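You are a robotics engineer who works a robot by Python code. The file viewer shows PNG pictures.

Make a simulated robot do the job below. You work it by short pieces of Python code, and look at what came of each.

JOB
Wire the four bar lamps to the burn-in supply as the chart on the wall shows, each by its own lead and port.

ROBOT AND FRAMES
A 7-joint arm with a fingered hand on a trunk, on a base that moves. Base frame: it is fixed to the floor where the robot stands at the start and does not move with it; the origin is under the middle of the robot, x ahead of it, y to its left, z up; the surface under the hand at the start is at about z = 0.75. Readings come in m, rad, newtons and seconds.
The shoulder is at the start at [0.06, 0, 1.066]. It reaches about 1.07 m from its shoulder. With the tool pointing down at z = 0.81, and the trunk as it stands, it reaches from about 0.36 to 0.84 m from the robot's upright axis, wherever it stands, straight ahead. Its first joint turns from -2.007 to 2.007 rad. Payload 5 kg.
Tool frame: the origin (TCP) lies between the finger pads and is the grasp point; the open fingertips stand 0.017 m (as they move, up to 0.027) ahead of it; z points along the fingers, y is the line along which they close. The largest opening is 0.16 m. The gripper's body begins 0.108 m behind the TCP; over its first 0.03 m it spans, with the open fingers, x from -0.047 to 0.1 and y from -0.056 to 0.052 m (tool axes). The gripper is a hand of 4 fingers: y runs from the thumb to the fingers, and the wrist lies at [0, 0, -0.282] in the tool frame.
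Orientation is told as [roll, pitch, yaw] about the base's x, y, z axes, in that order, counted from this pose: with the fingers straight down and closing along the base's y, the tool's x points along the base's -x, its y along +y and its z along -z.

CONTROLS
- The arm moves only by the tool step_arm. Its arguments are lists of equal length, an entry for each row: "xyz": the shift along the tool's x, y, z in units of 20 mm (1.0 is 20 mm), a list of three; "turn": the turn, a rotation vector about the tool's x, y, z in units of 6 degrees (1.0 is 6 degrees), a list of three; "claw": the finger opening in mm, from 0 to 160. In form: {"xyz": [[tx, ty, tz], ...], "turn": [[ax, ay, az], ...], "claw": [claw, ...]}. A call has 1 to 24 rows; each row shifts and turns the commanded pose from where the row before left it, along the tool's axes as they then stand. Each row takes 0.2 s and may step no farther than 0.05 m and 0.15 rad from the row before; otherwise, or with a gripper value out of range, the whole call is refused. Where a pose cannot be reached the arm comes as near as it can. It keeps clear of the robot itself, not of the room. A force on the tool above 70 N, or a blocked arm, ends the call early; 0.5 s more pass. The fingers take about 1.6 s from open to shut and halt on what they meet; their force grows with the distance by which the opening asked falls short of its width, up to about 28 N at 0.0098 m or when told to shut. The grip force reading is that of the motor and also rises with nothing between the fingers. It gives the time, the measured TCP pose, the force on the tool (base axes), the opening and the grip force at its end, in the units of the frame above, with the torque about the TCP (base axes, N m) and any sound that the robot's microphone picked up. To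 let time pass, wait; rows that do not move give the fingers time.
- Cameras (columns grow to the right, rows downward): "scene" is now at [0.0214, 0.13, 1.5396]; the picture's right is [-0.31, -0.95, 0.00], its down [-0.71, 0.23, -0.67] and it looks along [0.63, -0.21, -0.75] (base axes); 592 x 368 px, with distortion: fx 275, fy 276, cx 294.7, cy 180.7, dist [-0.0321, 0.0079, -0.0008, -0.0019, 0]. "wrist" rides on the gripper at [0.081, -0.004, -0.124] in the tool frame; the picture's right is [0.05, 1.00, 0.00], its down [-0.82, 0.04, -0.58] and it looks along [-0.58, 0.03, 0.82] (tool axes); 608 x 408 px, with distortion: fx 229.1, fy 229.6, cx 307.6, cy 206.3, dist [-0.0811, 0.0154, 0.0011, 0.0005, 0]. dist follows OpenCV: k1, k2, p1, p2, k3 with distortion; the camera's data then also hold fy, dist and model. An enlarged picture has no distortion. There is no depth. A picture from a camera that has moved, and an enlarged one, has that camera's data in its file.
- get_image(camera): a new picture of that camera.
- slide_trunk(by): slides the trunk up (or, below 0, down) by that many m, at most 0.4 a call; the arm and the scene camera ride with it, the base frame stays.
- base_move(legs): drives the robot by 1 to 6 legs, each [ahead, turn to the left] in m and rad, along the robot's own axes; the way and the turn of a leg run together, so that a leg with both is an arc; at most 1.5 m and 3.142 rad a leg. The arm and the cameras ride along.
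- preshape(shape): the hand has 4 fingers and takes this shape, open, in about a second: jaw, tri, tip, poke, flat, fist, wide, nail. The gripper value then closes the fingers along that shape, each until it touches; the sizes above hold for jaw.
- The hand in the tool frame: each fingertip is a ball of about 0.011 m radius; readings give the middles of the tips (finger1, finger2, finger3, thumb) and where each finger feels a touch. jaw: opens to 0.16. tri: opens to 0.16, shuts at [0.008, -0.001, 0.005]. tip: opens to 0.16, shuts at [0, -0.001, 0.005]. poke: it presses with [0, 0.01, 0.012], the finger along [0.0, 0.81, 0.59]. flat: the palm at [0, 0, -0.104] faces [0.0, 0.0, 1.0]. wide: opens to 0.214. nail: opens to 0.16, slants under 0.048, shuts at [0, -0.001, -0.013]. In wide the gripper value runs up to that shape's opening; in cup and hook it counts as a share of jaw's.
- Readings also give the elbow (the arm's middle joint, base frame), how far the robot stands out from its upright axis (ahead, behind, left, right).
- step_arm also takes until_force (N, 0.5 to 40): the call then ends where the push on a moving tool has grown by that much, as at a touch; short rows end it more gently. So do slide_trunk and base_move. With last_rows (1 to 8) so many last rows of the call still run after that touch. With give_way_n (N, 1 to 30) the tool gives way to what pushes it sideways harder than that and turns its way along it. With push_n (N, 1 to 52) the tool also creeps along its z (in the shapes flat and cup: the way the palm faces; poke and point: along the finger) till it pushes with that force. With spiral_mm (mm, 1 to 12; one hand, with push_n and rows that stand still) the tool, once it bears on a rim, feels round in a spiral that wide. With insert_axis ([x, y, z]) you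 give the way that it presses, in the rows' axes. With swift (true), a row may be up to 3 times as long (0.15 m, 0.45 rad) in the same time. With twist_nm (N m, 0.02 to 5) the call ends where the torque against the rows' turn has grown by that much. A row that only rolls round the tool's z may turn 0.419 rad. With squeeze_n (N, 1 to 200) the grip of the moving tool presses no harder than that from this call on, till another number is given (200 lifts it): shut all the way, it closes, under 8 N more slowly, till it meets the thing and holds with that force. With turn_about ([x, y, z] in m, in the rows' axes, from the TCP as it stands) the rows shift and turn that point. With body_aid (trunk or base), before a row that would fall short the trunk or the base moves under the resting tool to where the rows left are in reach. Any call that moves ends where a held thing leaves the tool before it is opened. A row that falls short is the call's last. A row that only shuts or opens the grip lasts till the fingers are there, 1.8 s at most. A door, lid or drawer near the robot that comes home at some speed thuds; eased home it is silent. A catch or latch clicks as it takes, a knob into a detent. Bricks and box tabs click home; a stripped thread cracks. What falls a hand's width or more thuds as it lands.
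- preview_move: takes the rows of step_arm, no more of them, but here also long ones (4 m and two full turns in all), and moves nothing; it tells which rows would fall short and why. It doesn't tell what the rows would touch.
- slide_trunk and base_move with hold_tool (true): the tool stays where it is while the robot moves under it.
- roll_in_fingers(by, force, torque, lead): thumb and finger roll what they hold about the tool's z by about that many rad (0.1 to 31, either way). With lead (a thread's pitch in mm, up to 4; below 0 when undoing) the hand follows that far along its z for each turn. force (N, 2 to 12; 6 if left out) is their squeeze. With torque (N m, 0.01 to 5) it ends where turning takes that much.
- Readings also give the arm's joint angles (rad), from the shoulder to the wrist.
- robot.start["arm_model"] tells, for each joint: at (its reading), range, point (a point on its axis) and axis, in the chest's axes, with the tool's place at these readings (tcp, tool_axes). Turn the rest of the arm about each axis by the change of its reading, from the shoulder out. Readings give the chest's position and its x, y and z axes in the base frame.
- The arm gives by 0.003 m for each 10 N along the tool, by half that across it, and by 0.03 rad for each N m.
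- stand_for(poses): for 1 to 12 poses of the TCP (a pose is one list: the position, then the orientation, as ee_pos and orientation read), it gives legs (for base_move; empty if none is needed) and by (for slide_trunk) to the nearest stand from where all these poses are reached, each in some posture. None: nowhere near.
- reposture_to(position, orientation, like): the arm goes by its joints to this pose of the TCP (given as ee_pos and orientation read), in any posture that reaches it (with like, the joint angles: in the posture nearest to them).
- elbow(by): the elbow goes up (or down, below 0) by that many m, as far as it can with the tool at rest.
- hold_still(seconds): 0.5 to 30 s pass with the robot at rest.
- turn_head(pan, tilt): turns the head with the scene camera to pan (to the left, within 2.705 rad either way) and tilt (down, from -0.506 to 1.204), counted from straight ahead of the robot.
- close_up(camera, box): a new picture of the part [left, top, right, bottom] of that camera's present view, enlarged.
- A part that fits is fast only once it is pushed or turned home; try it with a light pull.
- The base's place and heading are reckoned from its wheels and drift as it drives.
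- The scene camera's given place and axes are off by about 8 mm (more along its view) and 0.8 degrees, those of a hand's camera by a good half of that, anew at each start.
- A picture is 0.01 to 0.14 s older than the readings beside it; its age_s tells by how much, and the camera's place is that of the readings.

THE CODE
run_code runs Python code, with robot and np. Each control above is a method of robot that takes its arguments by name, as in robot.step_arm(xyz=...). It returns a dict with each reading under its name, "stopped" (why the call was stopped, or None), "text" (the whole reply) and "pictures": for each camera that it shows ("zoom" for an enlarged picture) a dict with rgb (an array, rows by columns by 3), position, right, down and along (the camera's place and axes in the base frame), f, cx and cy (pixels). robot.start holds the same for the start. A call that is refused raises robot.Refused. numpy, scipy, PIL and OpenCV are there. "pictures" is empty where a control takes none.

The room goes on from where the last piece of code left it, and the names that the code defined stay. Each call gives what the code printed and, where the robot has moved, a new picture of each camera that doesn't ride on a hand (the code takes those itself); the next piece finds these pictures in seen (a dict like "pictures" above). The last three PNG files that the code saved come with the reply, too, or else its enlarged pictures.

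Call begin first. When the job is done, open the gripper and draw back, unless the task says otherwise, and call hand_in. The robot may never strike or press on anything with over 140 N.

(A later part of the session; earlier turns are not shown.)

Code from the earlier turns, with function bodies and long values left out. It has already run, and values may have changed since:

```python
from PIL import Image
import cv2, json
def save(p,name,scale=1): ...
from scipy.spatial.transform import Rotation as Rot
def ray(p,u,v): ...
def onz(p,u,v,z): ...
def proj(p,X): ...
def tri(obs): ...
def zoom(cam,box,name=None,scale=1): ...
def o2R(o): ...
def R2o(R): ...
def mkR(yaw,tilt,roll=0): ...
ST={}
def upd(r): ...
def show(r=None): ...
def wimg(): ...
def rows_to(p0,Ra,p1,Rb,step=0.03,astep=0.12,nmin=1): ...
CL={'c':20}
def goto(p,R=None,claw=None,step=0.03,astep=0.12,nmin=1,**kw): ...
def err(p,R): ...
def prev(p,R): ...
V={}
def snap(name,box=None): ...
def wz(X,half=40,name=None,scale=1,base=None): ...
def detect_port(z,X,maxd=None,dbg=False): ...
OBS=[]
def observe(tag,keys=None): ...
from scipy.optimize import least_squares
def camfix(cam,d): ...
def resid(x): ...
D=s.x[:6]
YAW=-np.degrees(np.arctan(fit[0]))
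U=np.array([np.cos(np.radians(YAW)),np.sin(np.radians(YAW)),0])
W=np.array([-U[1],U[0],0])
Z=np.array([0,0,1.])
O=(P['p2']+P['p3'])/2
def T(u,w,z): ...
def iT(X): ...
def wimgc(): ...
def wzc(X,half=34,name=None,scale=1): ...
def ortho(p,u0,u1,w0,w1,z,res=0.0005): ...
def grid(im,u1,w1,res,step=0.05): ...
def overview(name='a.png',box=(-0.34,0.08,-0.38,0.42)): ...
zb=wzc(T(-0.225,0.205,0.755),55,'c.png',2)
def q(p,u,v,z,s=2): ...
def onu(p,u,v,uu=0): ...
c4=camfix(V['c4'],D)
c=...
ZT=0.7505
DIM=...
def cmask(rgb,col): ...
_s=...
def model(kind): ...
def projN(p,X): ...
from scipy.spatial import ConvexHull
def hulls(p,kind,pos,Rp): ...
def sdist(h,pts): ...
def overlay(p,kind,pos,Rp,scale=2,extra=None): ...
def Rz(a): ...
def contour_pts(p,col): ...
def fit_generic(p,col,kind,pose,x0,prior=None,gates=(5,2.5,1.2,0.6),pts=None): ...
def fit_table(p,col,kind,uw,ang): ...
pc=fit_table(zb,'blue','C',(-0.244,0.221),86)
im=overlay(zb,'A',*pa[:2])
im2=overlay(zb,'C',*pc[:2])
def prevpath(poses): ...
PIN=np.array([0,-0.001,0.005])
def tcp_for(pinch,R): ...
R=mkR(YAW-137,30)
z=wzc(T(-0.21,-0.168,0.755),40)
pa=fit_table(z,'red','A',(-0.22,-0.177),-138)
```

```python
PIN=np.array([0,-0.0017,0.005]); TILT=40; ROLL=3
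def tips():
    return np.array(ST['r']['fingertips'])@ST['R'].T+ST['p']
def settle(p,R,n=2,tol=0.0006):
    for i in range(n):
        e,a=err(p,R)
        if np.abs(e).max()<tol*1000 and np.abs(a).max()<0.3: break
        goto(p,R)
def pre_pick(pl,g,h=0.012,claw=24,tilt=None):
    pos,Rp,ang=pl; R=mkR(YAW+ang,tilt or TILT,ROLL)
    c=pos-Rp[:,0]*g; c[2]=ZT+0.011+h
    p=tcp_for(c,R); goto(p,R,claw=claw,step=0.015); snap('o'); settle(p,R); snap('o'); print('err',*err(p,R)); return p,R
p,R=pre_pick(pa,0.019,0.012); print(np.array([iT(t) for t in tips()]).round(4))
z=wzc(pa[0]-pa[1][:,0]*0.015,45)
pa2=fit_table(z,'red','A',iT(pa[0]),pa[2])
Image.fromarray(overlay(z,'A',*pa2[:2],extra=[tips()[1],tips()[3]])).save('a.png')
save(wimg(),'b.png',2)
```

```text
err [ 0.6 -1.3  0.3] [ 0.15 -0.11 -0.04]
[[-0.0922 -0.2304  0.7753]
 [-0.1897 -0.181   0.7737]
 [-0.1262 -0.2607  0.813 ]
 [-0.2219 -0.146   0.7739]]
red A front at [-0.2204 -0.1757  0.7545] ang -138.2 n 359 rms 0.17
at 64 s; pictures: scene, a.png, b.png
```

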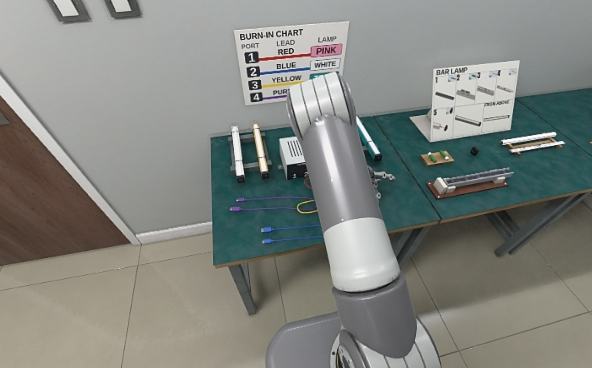

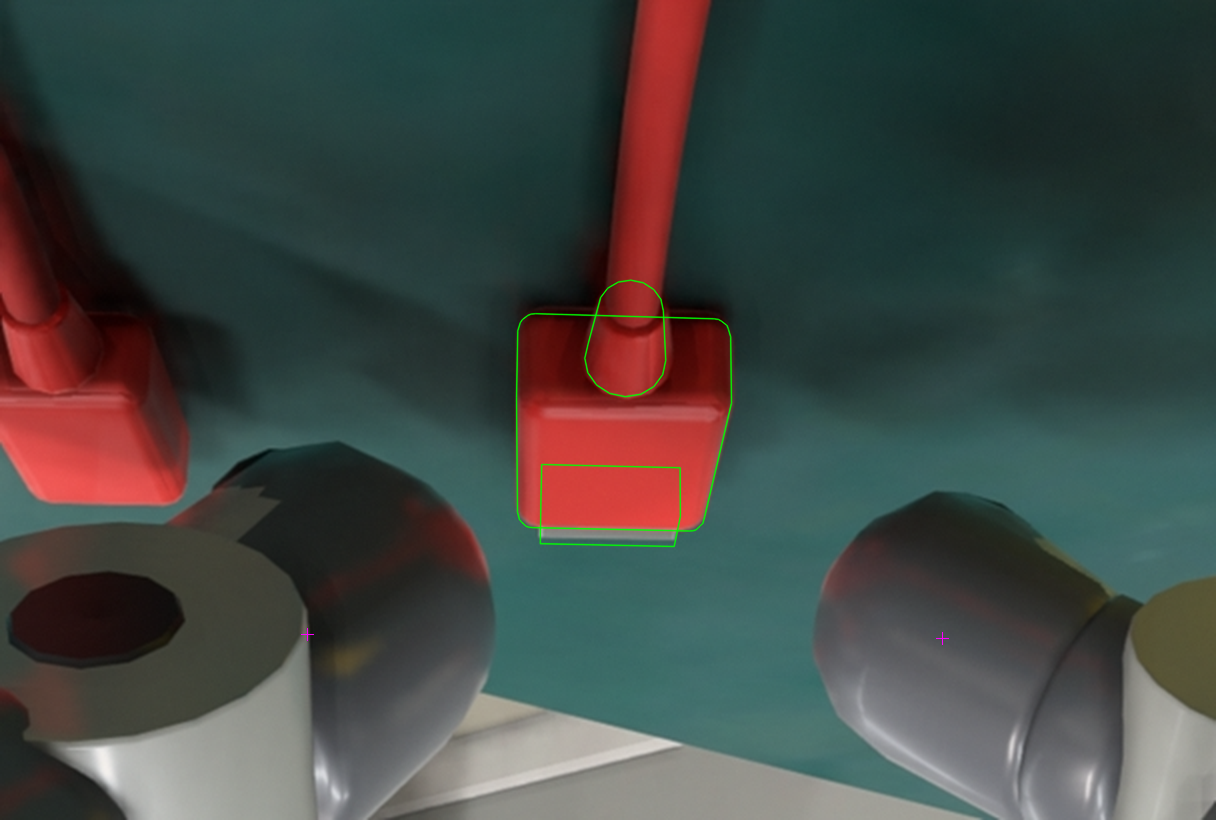

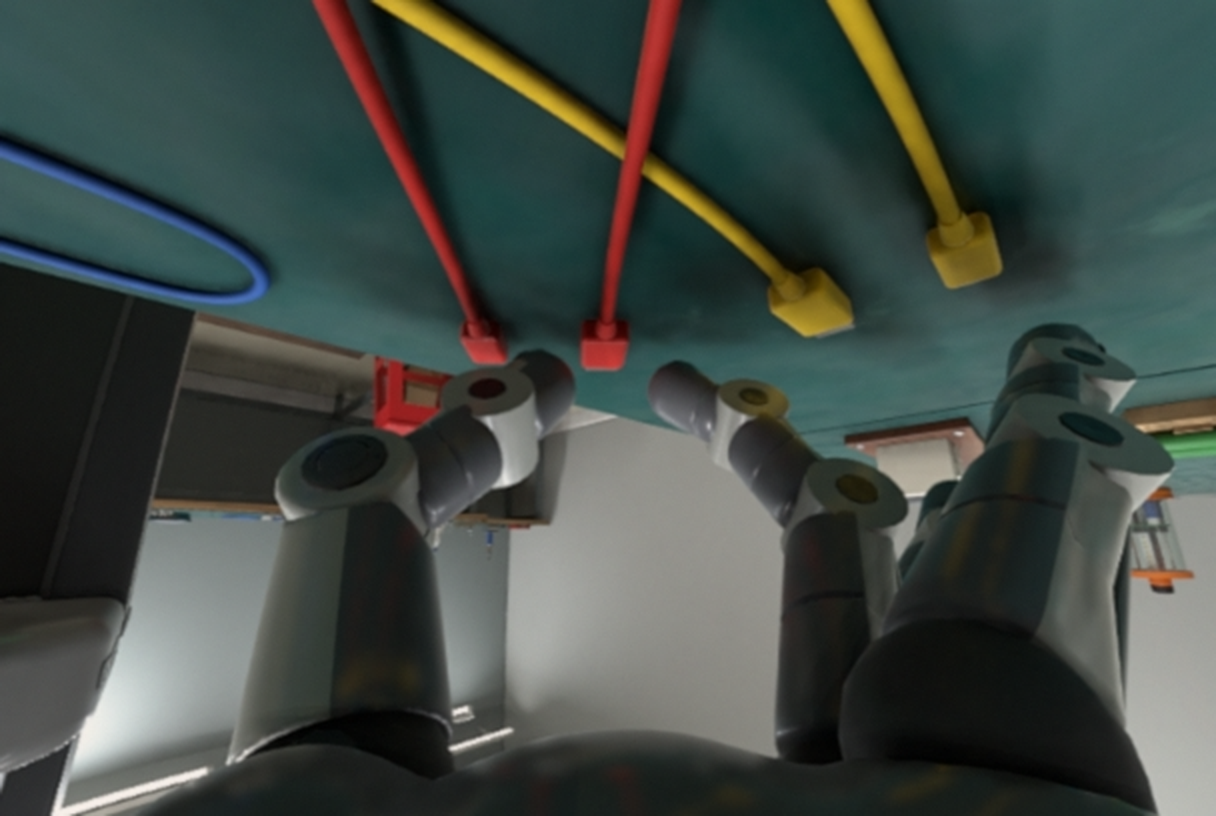

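```python
PIN=np.array([0,0.0003,0.005])
p,R=pre_pick(pa2,0.019,0.008)
r=goto(ST['p']-Z*0.012,R,step=0.001,until_force=3); show(); print(np.array([iT(t) for t in tips()]).round(4)); print(r['text'])
z=wzc(pa[0]-pa[1][:,0]*0.015,45)
pa3=fit_table(z,'red','A',iT(pa[0]),pa[2])
Image.fromarray(overlay(z,'A',*pa3[:2],extra=[tips()[1],tips()[3]])).save('a.png')
```

```text
err [ 0.6 -2.3  0.3] [-0.08  0.21 -0.03]
STOP stopped in row 4: the force on the tool changed by as much as was asked; the commanded pose now lies on the row's line, as far along as the tool got
t 68.2 p [0.5691, -0.2898, 0.7706] o [   2.8  -40.2 -144.2] F [1.2, 0.6, 0.3] T [0.03, 0.0, 0.0] w 0.0234 gf 0.0 stop stopped in row 4: the force on the tool changed by as much as was asked; the commanded pose now lies on the row's line, as far along as the tool got
[[-0.0936 -0.2293  0.7677]
 [-0.1909 -0.1794  0.7665]
 [-0.1276 -0.2593  0.8057]
 [-0.223  -0.1443  0.7669]]
time: 68.2
ee_pos: [0.5691, -0.2898, 0.7706]
orientation: [0.048, -0.701, -2.517]
contact_force: [1.2, 0.6, 0.3]
ft_torque: [0.03, 0.0, 0.0]
grip_width: 0.0234
gripper_force: 0.0
shape: tip
fingertips: [[0.0296, 0.125, -0.0152], [0.0002, 0.0219, 0.0062], [-0.0295, 0.1248, -0.015], [-0.0005, -0.0256, 0.004]]
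touch: [-, -, -, [0.0083, -0.0282, 0.0188]]
joint angles: [-0.127, 0.92, -0.4, 1.656, -0.639, 1.22, 0.508]
elbow: [0.4767, -0.0238, 1.2697]
joints allow a turn about the tool's z of: [3.665, -3.665]
trunk travel left (down, up): [-0.675, 0.315]
robot x, y, heading: [0.0867, -0.01, -0.105]
stands out: [0.694, 0.302, 0.345, 0.345]
chest position: [0.0903, -0.0098, 1.066]
chest axes: [[0.9945, -0.1044, -0.0001], [0.1044, 0.9945, -0.0001], [0.0001, 0.0, 1.0]]
head pan, tilt: [-0.202, 0.85]
stopped in row 4: the force on the tool changed by as much as was asked; the commanded pose now lies on the row's line, as far along as the tool got
red A front at [-0.2208 -0.1767  0.7545] ang -138.6 n 342 rms 0.18
at 68 s; pictures: scene, a.png
```

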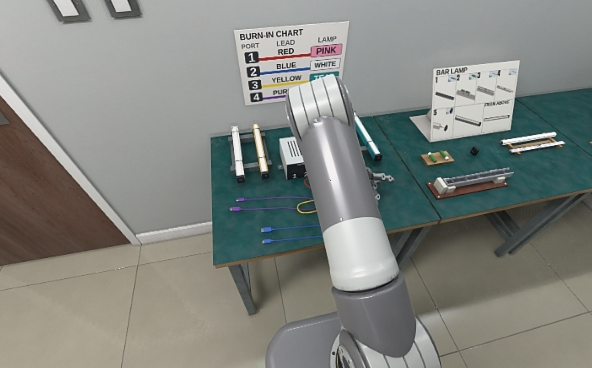

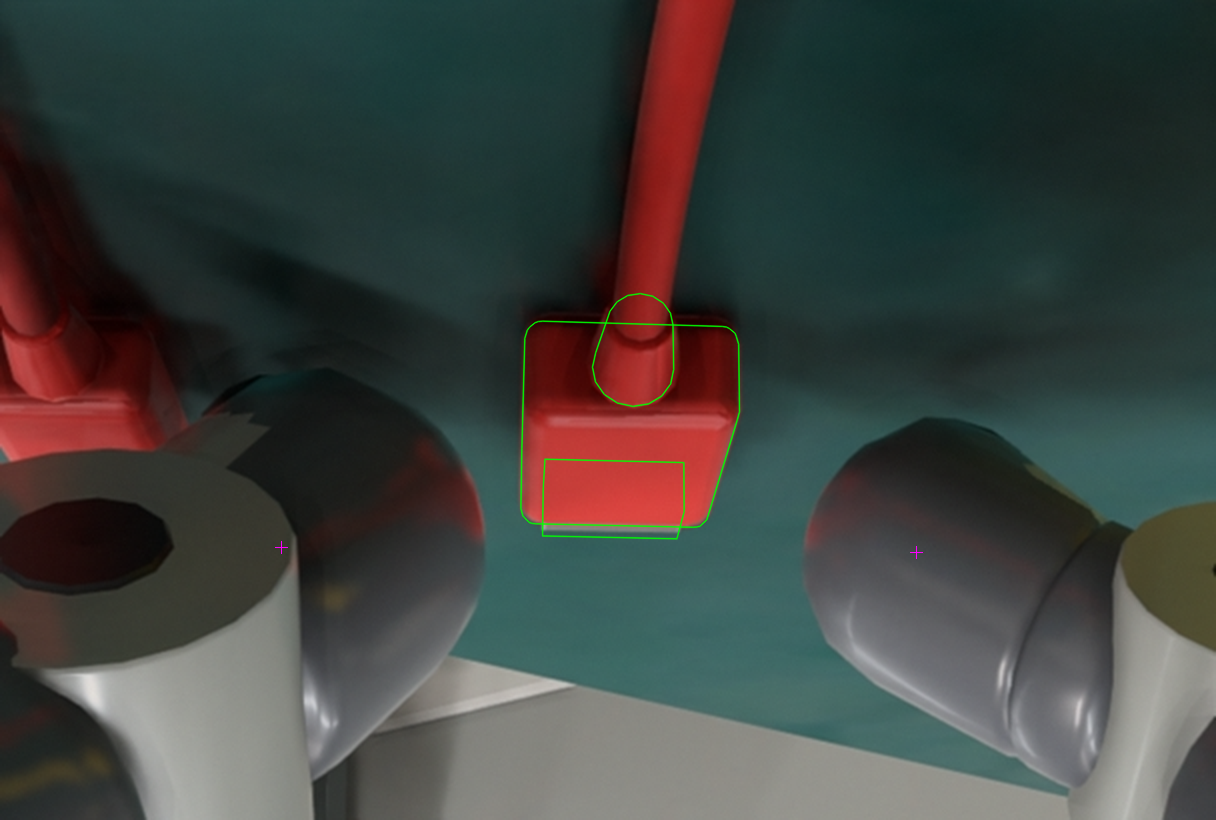

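```python
def grip(c,n=3,**kw):
    CL['c']=c; r=upd(robot.step_arm(xyz=[[0,0,0]]*n,turn=[[0,0,0]]*n,claw=[c]*n,**kw)); return r
def touch():
    return [l for l in ST['r']['text'].split('\n') if l.startswith('touch') or 'sound' in l or 'hear' in l]
r=grip(0,3,squeeze_n=6); show(); print(r['fingertips'],touch())
z=wzc(pa[0]-pa[1][:,0]*0.015,45,'a.png',2)
goto(ST['p']+Z*0.008,step=0.004); show(); print(touch())
z=wzc(pa[0]-pa[1][:,0]*0.015,45,'b.png',2)
```

```text
t 70.3 p [0.5692, -0.2919, 0.7721] o [   3.4  -39.8 -144.5] F [1.3, -1.4, 4.2] T [-0.18, -0.22, 0.05] w 0.0014 gf 5.9 stop None
[[0.0295, 0.1062, -0.0011], [0.0011, 0.0101, 0.0052], [-0.0292, 0.0998, 0.0021], [0.0001, -0.0106, 0.0025]] ['touch: [[0.0361, 0.1064, 0.0056], [0.0048, 0.005, 0.0129], -, [0.0047, -0.0065, 0.01]]']
STOP stopped in row 3: the held thing left the tool; the commanded pose is now the measured one
t 71.6 p [0.5684, -0.2892, 0.7768] o [   3.6  -39.9 -144.6] F [-0.3, -1.2, 1.2] T [-0.02, -0.04, -0.01] w 0.0005 gf 6.3 stop stopped in row 3: the held thing left the tool; the commanded pose is now the measured one
['touch: [[0.037, 0.0979, 0.0108], -, -, -]']
at 72 s; pictures: scene, a.png, b.png
```

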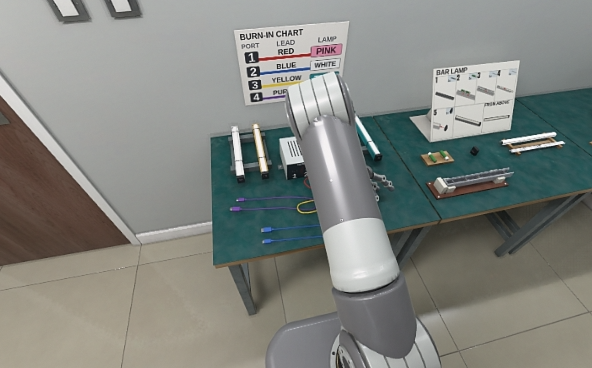

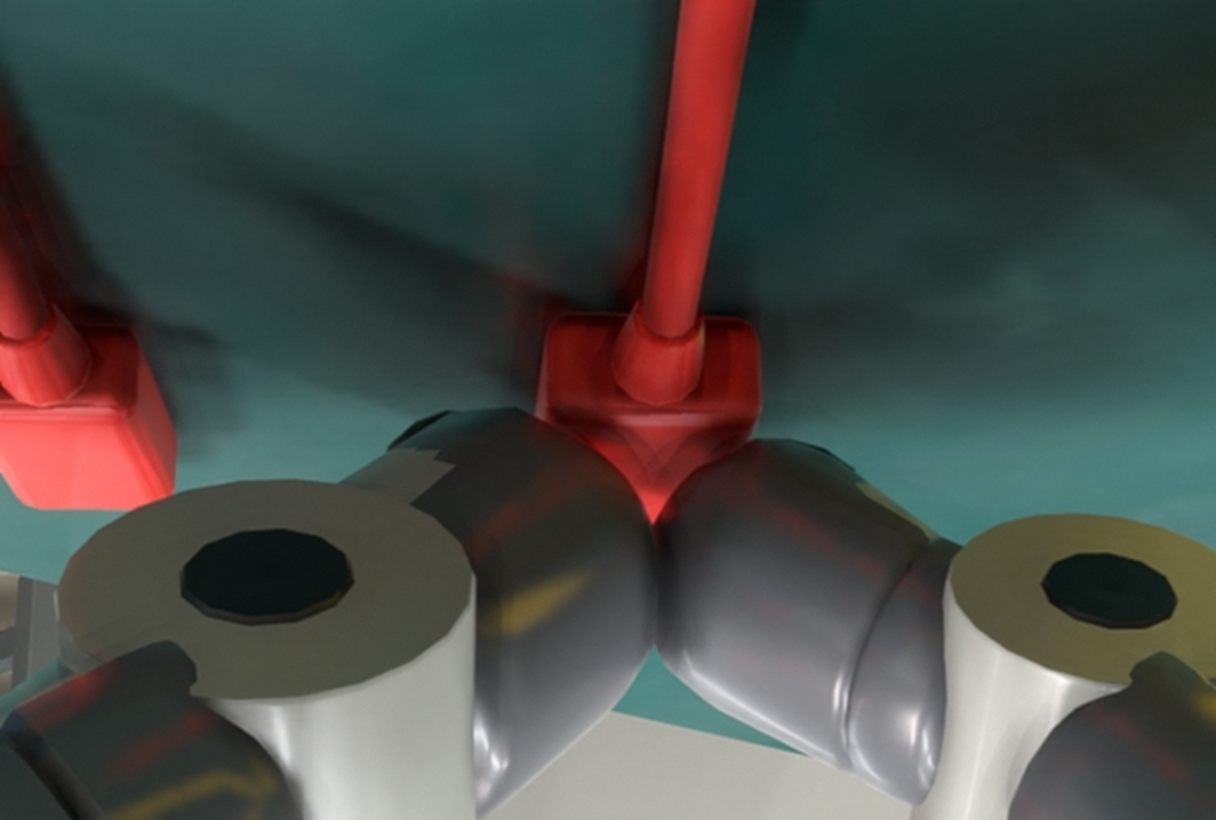

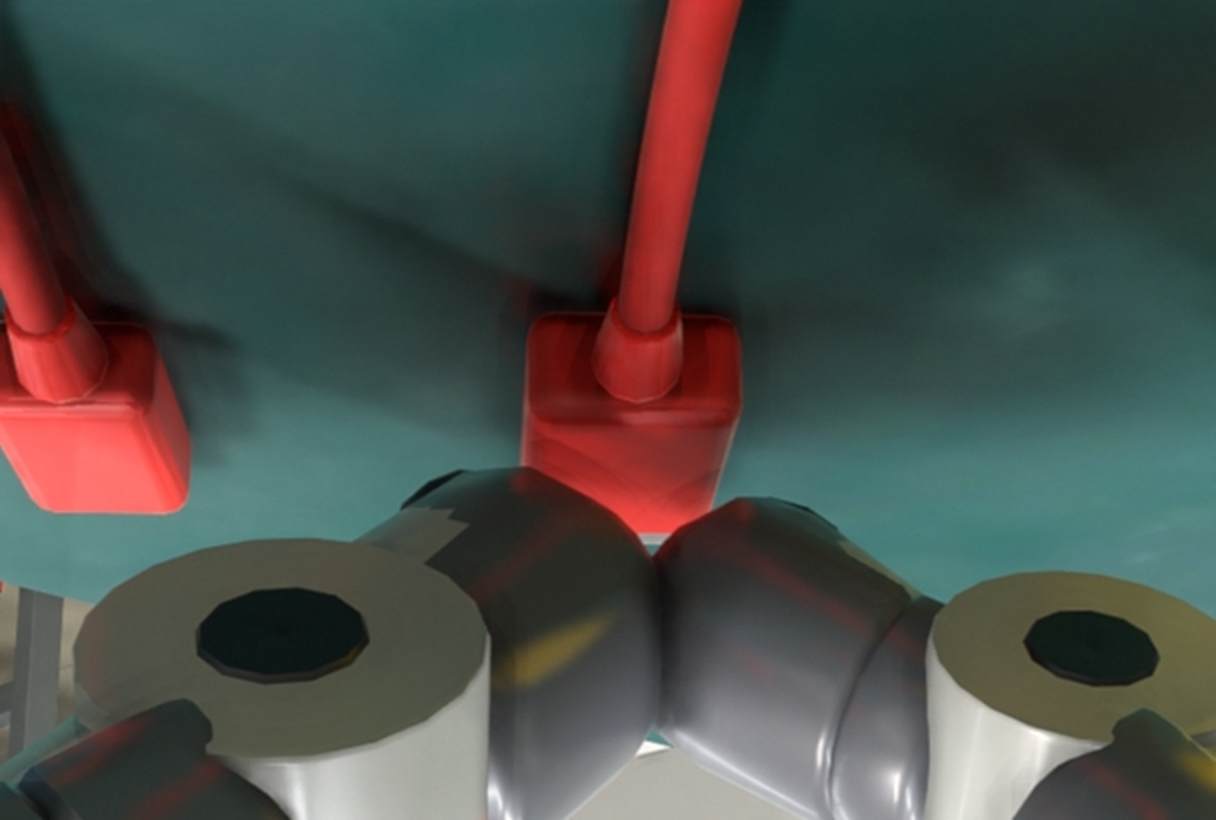

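```python
goto(ST['p']+Z*0.06,claw=0); snap('o'); print('tip sq6',ST['r']['fingertips'])
grip(0,4,squeeze_n=200); print('tip sq200',ST['r']['fingertips'],ST['r']['gripper_force'])
upd(robot.preshape(shape='nail')); CL['c']=160
R=mkR(YAW-138,0); goto(T(-0.206,-0.163,0.84),R,claw=26); snap('o'); snap('o'); print('nail',ST['r']['fingertips'],ST['r']['grip_width'])
z=wzc(ST['p']+ST['R']@np.array([0,0,-0.013]),55,'a.png',2)
for sq in (5,12,200):
    grip(0,4,squeeze_n=sq); snap('o'); print('nail sq',sq,ST['r']['fingertips'],ST['r']['grip_width'],ST['r']['gripper_force'],touch())
z=wzc(ST['p']+ST['R']@np.array([0,0,-0.013]),55,'b.png',2)
grip(26)
```

```text
tip sq6 [[0.0298, 0.0951, 0.0042], [0.0011, 0.0085, 0.0045], [-0.03, 0.095, 0.0036], [0.0002, -0.0105, 0.0028]]
tip sq200 [[0.0298, 0.0936, 0.0047], [-0.0003, 0.0086, 0.005], [-0.03, 0.095, 0.0036], [-0.0003, -0.009, 0.0029]] 28.0
nail [[0.0303, 0.125, -0.0148], [0.0002, 0.023, -0.0122], [-0.0302, 0.1232, -0.0145], [-0.0004, -0.0257, -0.0143]] 0.0261
nail sq 5 [[0.0297, 0.1008, 0.002], [0.0001, 0.0075, -0.0118], [-0.0304, 0.1006, 0.0014], [0.0004, -0.0122, -0.0144]] 0.0 5.3 []
nail sq 12 [[0.0299, 0.0956, 0.0032], [0.0008, 0.0052, -0.0123], [-0.0295, 0.0956, 0.0049], [0.0004, -0.0122, -0.0144]] 0.0 12.0 []
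nail sq 200 [[0.0304, 0.0941, 0.0041], [-0.0001, 0.0056, -0.0132], [-0.0301, 0.094, 0.0047], [0.0, -0.0109, -0.0149]] 0.0 27.8 []
at 86 s; pictures: scene, a.png, b.png
```

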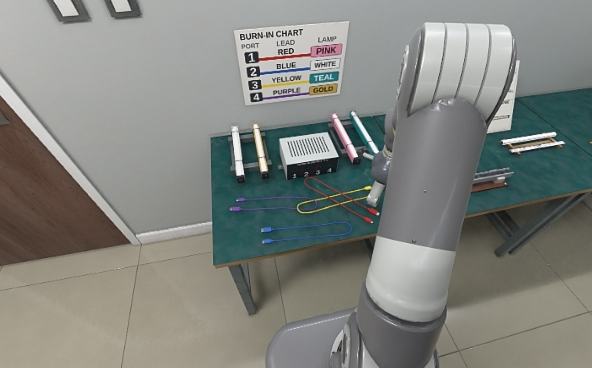

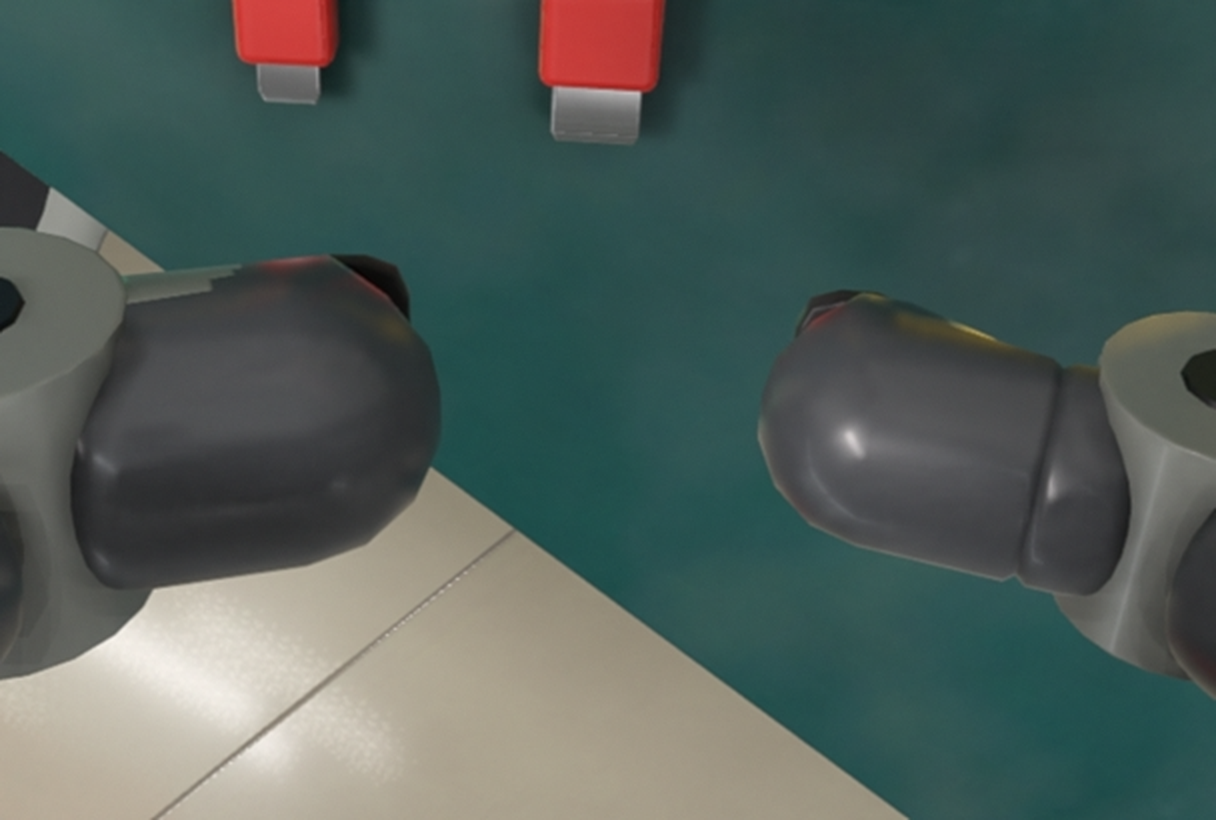

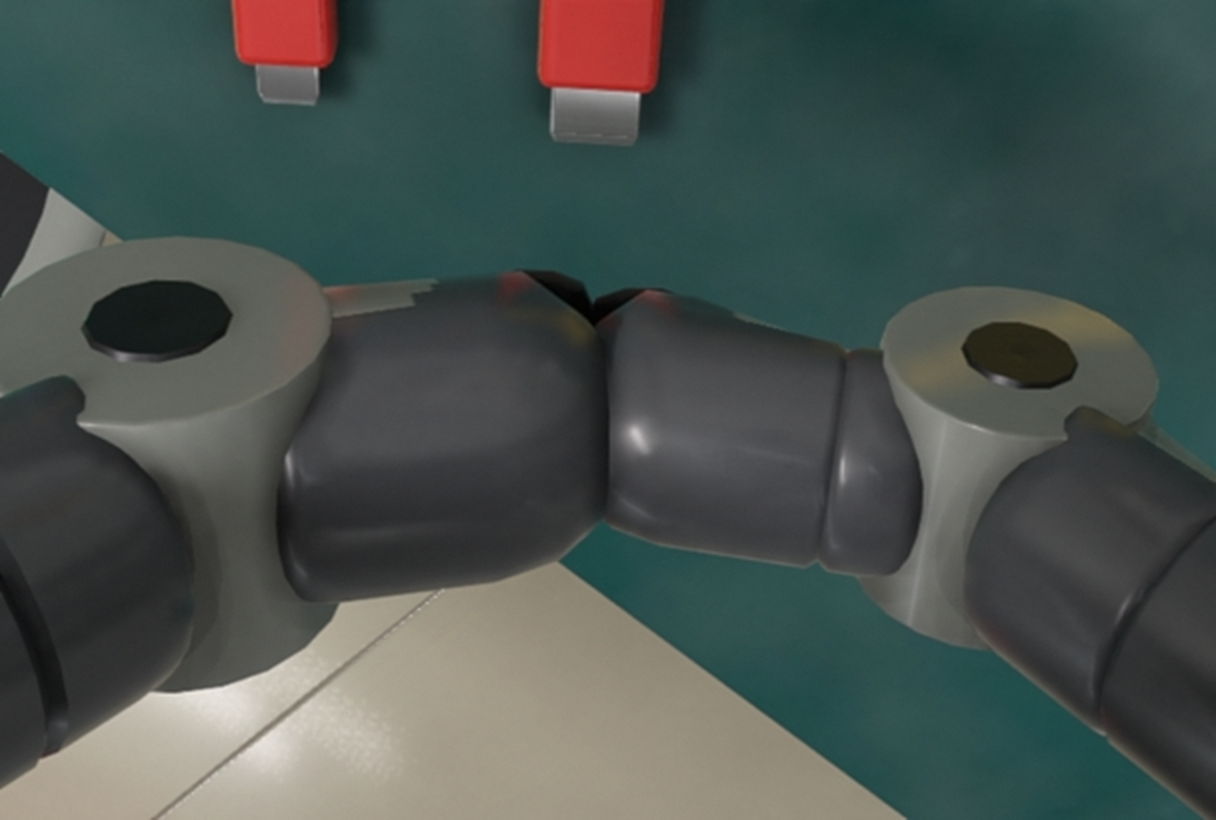

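```python
z=wzc(pa[0]-pa[1][:,0]*0.01,34); pa=fit_table(z,'red','A',iT(pa[0]),pa[2])
NP=np.array([0,-0.0005,0.002])   # nail edges, tool frame (first guess)
R=mkR(YAW+pa[2],0,0); c=pa[0]-pa[1][:,0]*0.017; c[2]=ZT+0.012
p=c-R@NP; goto(p,R,claw=26,step=0.02); snap('o'); settle(p,R); snap('o'); print(err(p,R))
z=wzc(pa[0]-pa[1][:,0]*0.015,45); pa2=fit_table(z,'red','A',iT(pa[0]),pa[2]); Image.fromarray(overlay(z,'A',*pa2[:2])).save('a.png')
r=goto(ST['p']-Z*0.016,R,step=0.001,until_force=3); show(); print(touch(),r['fingertips'])
z=wzc(pa[0]-pa[1][:,0]*0.015,45); pa2=fit_table(z,'red','A',iT(pa[0]),pa[2]); Image.fromarray(overlay(z,'A',*pa2[:2])).save('b.png')
save(wimg(),'c.png',2)
```

```text
red A front at [-0.2195 -0.1742  0.7545] ang -138.7 n 555 rms 0.17
(array([ 0.3, -0.4,  0.2]), array([-0.19,  0.07, -0.24]))
red A front at [-0.2199 -0.1753  0.7545] ang -138.8 n 545 rms 0.16
STOP stopped in row 15: the force on the tool changed by as much as was asked; the commanded pose now lies on the row's line, as far along as the tool got
t 92.8 p [0.5669, -0.2926, 0.7535] o [  -0.3    0.  -144.6] F [0.3, 0.0, 0.7] T [0.02, 0.03, -0.02] w 0.0267 gf 0.1 stop stopped in row 15: the force on the tool changed by as much as was asked; the commanded pose now lies on the row's line, as far along as the tool got
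['touch: [-, -, -, [0.0005, -0.037, -0.0041]]'] [[0.0298, 0.1188, -0.0093], [-0.0002, 0.0246, -0.0124], [-0.0306, 0.1232, -0.0146], [0.0002, -0.0253, -0.0138]]
red A front at [-0.2186 -0.176   0.7545] ang -138.8 n 570 rms 0.15
at 93 s; pictures: scene, a.png, b.png, c.png
```

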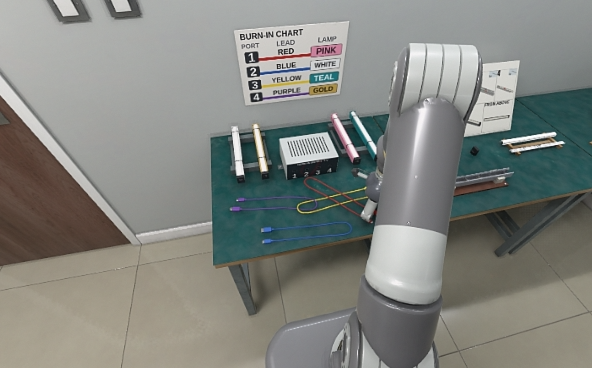

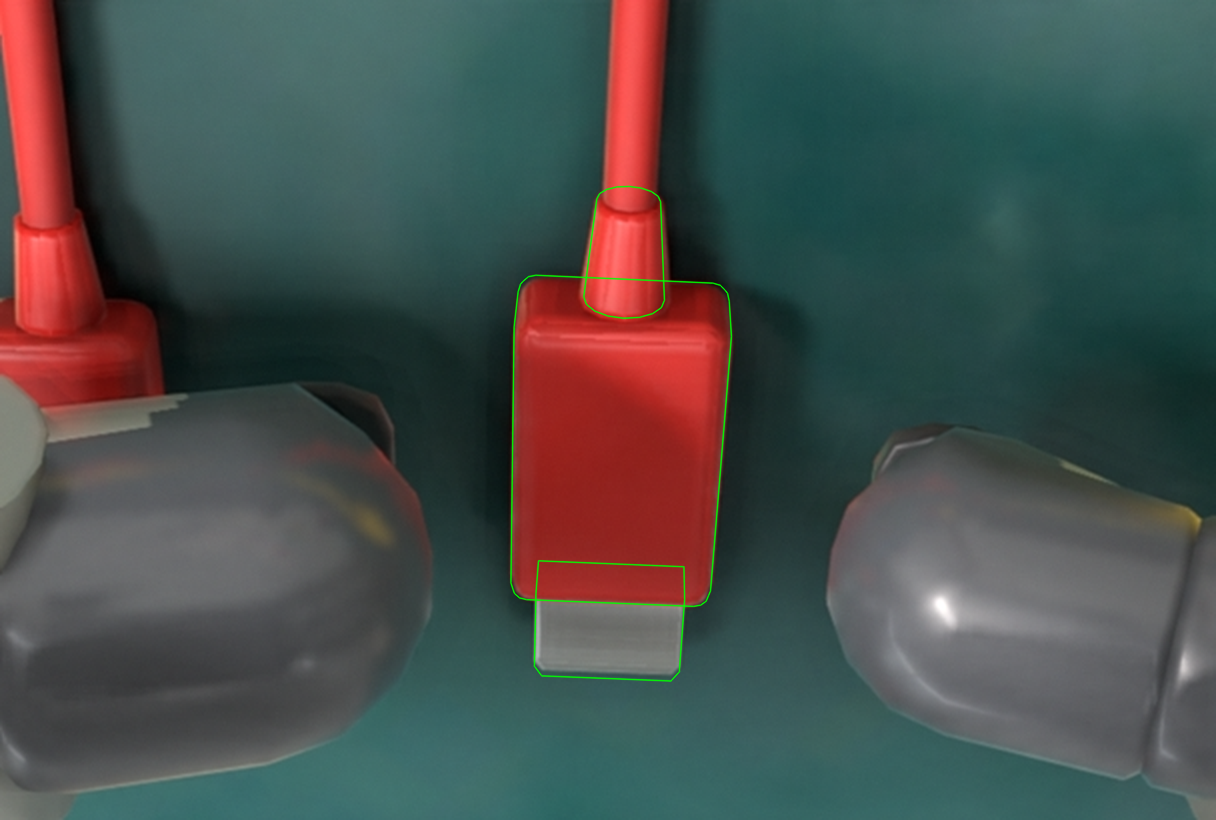

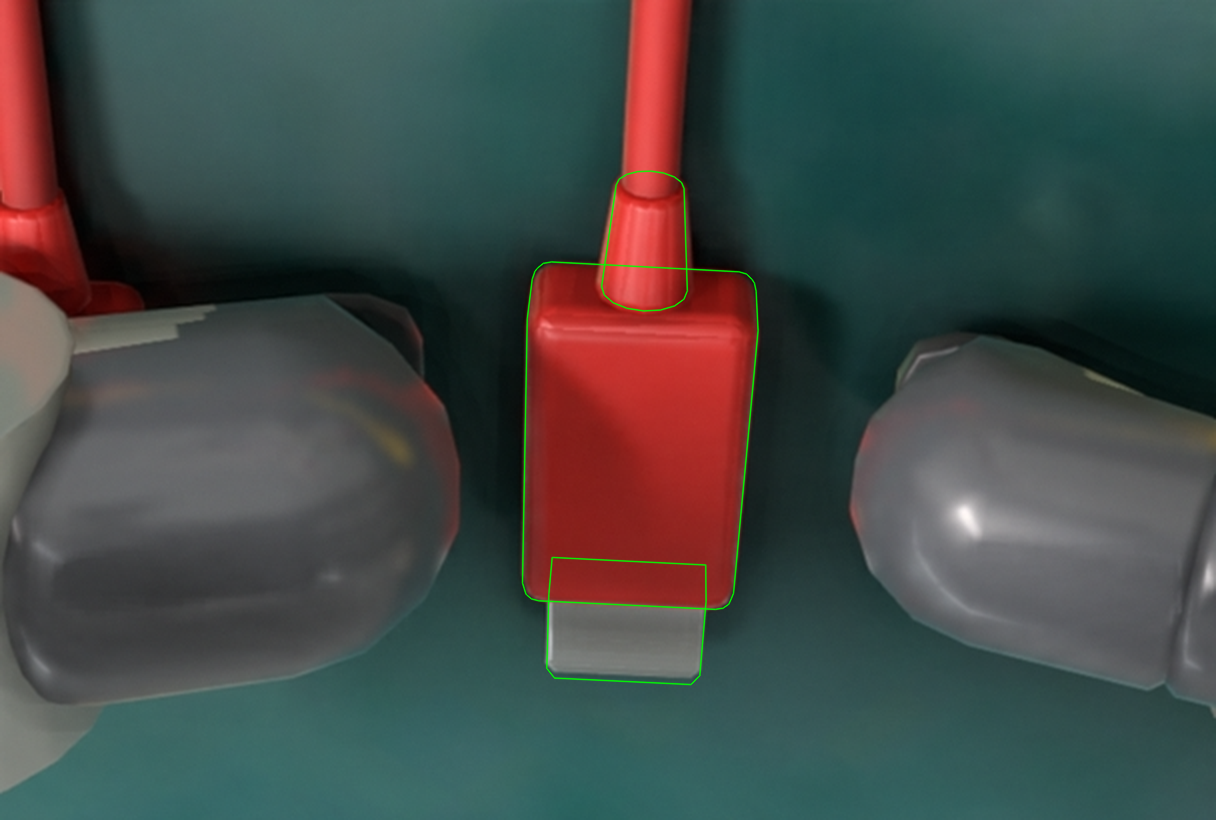

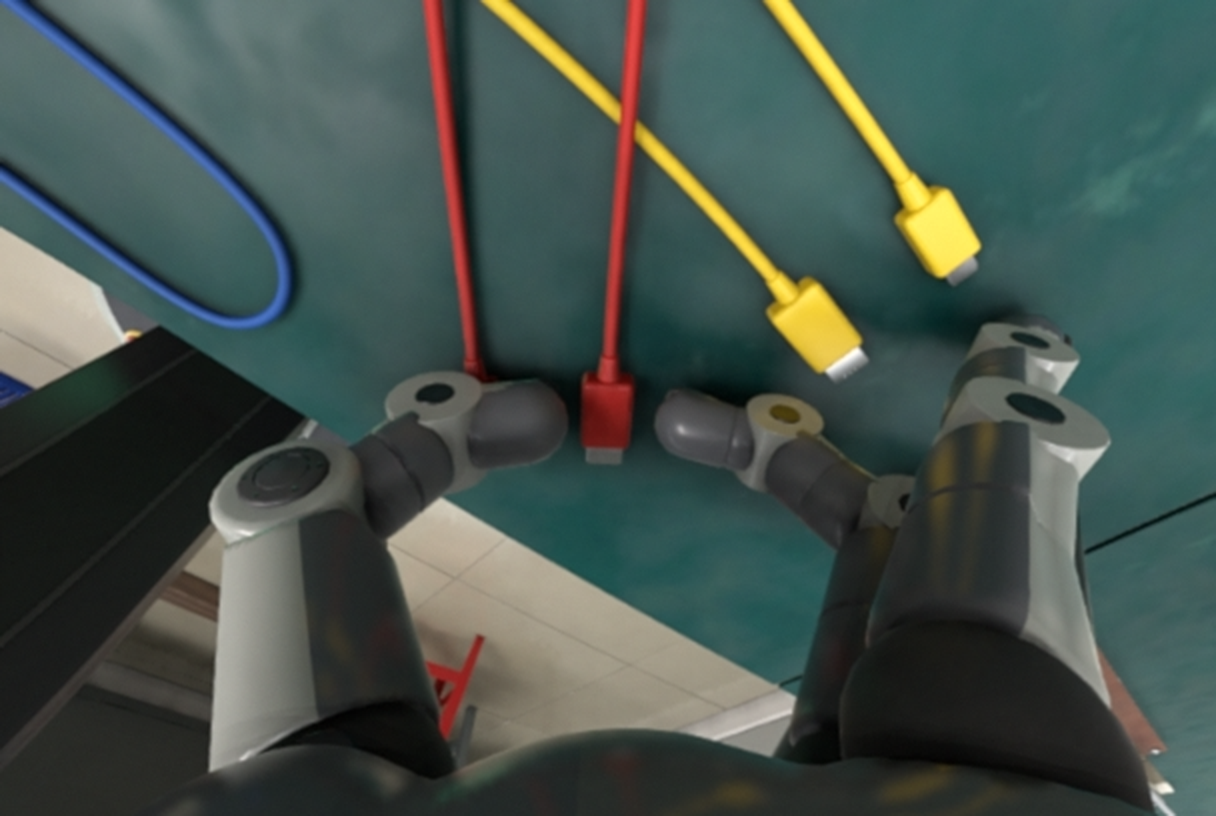

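```python
r=grip(10,5,squeeze_n=5,push_n=3); show(); print(r['fingertips'],touch())
z=wzc(pa[0]-pa[1][:,0]*0.015,45); pa2=fit_table(z,'red','A',iT(pa[0]),pa[2]); Image.fromarray(overlay(z,'A',*pa2[:2])).save('a.png')
def intool(pos,Rp): return ST['R'].T@(pos-ST['p']), ST['R'].T@Rp
G=intool(*pa2[:2]); print(G)
goto(ST['p']+Z*0.024,step=0.008); snap('o'); show(); print(ST['r']['fingertips'],touch())
pos=ST['p']+ST['R']@G[0]; Rp=ST['R']@G[1]
z=wzc(pos-Rp[:,0]*0.015,45); Image.fromarray(overlay(z,'A',pos,Rp)).save('b.png')
save(wimg(),'c.png',2)
```

```text
t 94.7 p [0.5662, -0.2932, 0.7517] o [  -0.2    0.  -144.6] F [-0.6, 1.5, 3.5] T [-0.01, -0.01, 0.01] w 0.0104 gf 0.0 stop None
[[0.0299, 0.1249, -0.0152], [-0.0001, 0.0154, -0.0111], [-0.0306, 0.1232, -0.0146], [0.0002, -0.0181, -0.0144]] ['touch: [-, [-0.0005, 0.0069, -0.0071], -, [0.0006, -0.009, -0.0067]]']
red A front at [-0.2206 -0.175   0.7545] ang -139.0 n 418 rms 0.21
(array([-0.01806342, -0.0017965 , -0.00279462]), array([[-9.99980321e-01, -6.27353488e-03,  0.00000000e+00],
       [-6.27350665e-03,  9.99975821e-01, -2.99999550e-03],
       [ 1.88205764e-05, -2.99993646e-03, -9.99995500e-01]]))
t 96.4 p [0.5651, -0.2943, 0.7762] o [  -0.2    0.  -144.6] F [-0.4, -0.4, 0.4] T [-0.01, -0.01, -0.05] w 0.0099 gf 0.1 stop None
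[[0.0299, 0.1249, -0.0152], [-0.0001, 0.0154, -0.0111], [-0.0306, 0.1232, -0.0146], [0.0, -0.0165, -0.0142]] []
at 96 s; pictures: scene, a.png, b.png, c.png
```

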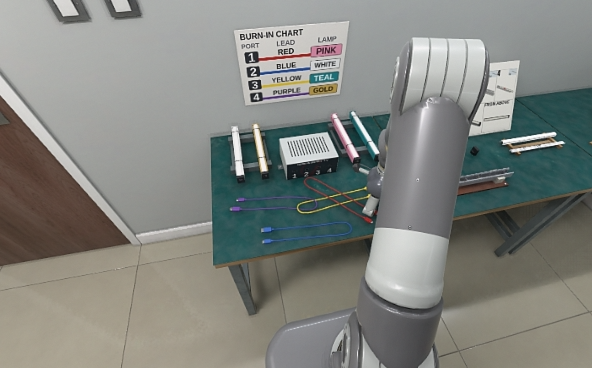

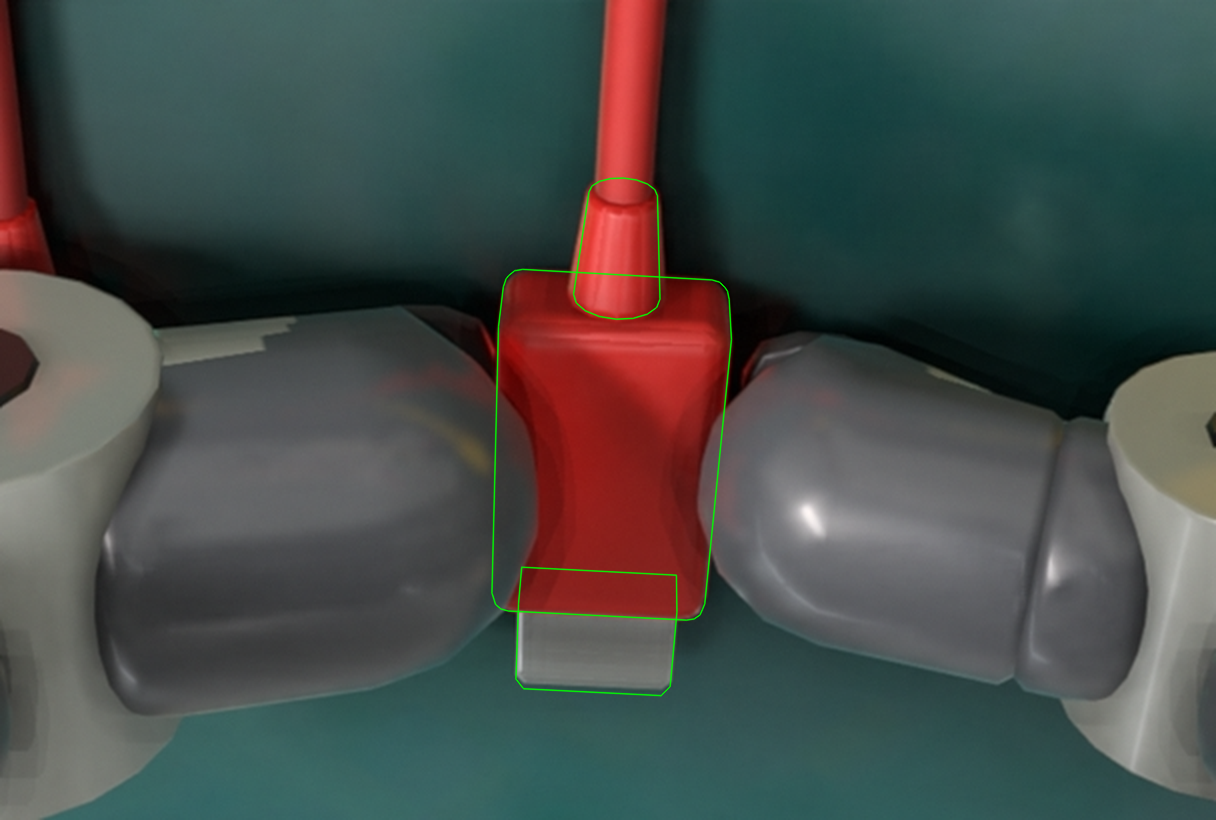

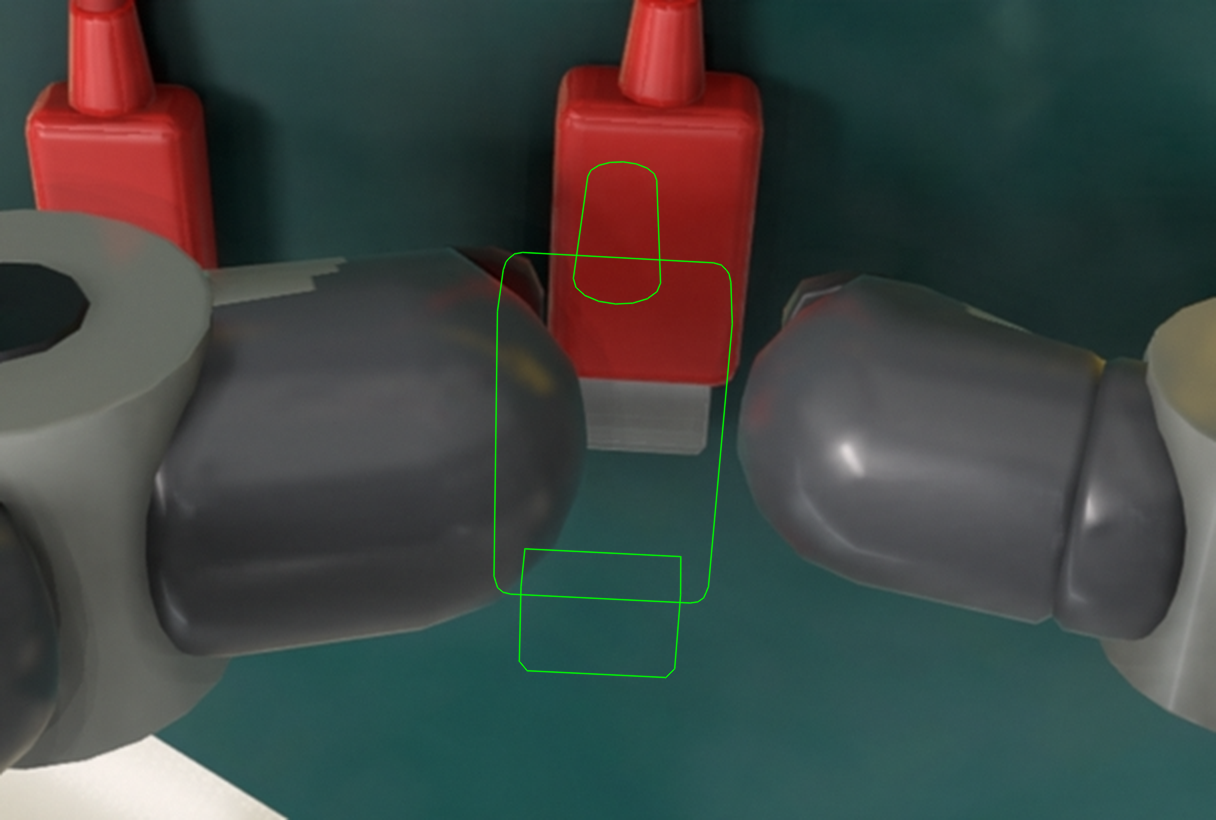

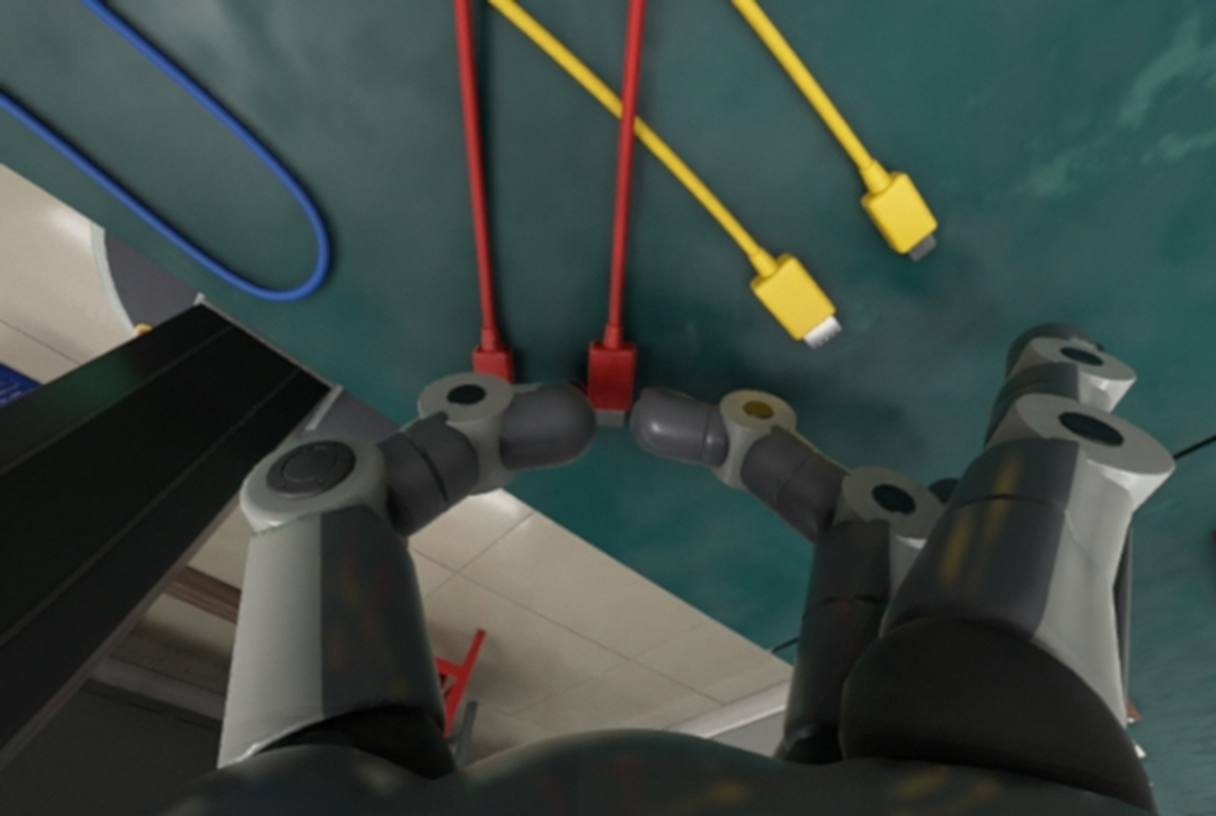

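```python
grip(21,2)
NP=np.array([0,-0.0008,0.002])
z=wzc(pa[0]-pa[1][:,0]*0.01,40); pa=fit_table(z,'red','A',iT(pa[0]),pa[2])
R=mkR(YAW+pa[2],0,0); c=pa[0]-pa[1][:,0]*0.017; c[2]=ZT+0.010
p=c-R@NP; goto(p,R,step=0.02); snap('o'); print(err(p,R))
r=goto(ST['p']-Z*0.014,R,step=0.001,until_force=3); show(); print(touch(),r['fingertips'])
r=grip(1,6,squeeze_n=5,push_n=3); show(); print(r['fingertips'],touch())
def camtool(z): # camera frame as pose
    return z['position'],np.array([z['right'],z['down'],z['along']]).T
z=wzc(pa[0]-pa[1][:,0]*0.015,45); pa2=fit_table(z,'red','A',iT(pa[0]),pa[2]); Image.fromarray(overlay(z,'A',*pa2[:2])).save('a.png')
def incam(z,pos,Rp):
    o,C=camtool(z); return C.T@(pos-o),C.T@Rp
def fromcam(z,G):
    o,C=camtool(z); return o+C@G[0],C@G[1]
G=incam(z,*pa2[:2])
goto(ST['p']+Z*0.024,step=0.008); snap('o'); show(); print(ST['r']['fingertips'],touch())
pos,Rp=fromcam(wimgc(),G)
z=wzc(pos-Rp[:,0]*0.015,45); Image.fromarray(overlay(z,'A',*fromcam(z,G))).save('b.png')
save(wimg(),'c.png',2)
```

```text
red A front at [-0.2178 -0.1763  0.7545] ang -139.3 n 596 rms 0.17
(array([ 1.7,  1.4, -2. ]), array([0.09, 0.07, 0.2 ]))
STOP stopped in row 14: the force on the tool changed by as much as was asked; the commanded pose now lies on the row's line, as far along as the tool got
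t 101.8 p [0.5696, -0.293, 0.753] o [-3.00e-01  1.00e-01 -1.45e+02] F [0.3, -0.7, 2.5] T [0.0, 0.05, 0.0] w 0.0211 gf 0.2 stop stopped in row 14: the force on the tool changed by as much as was asked; the commanded pose now lies on the row's line, as far along as the tool got
['touch: [-, -, -, [-0.0004, -0.0381, -0.006]]'] [[0.0299, 0.1249, -0.0152], [-0.001, 0.02, -0.0122], [-0.0306, 0.1232, -0.0146], [0.0001, -0.0232, -0.0136]]
t 104.2 p [0.5694, -0.2947, 0.7548] o [   1.3    0.2 -145.3] F [1.2, -2.3, 4.1] T [-0.38, -0.3, 0.06] w 0.0072 gf 4.7 stop None
[[0.0304, 0.1071, -0.0026], [-0.0002, 0.0136, -0.0113], [-0.0296, 0.1079, -0.0022], [0.0, -0.0182, -0.0137]] ['touch: [[0.0296, 0.1076, 0.0068], [0.0005, 0.0069, -0.0027], [-0.0302, 0.1073, 0.0071], [0.0009, -0.0095, -0.0024]]']
red A front at [-0.2164 -0.1802  0.7545] ang -138.9 n 345 rms 0.2
t 105.9 p [0.5689, -0.293, 0.7763] o [   0.2    0.  -145.3] F [0.7, 0.2, 0.3] T [-0.02, 0.0, 0.02] w 0.0072 gf 4.8 stop None
[[0.0298, 0.1002, 0.0023], [-0.0002, 0.0136, -0.0113], [-0.03, 0.1005, 0.0005], [0.0, -0.0182, -0.0137]] ['touch: [-, [0.0005, 0.0069, -0.0021], -, [-0.0001, -0.0095, -0.0019]]']
at 106 s; pictures: scene, a.png, b.png, c.png
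```

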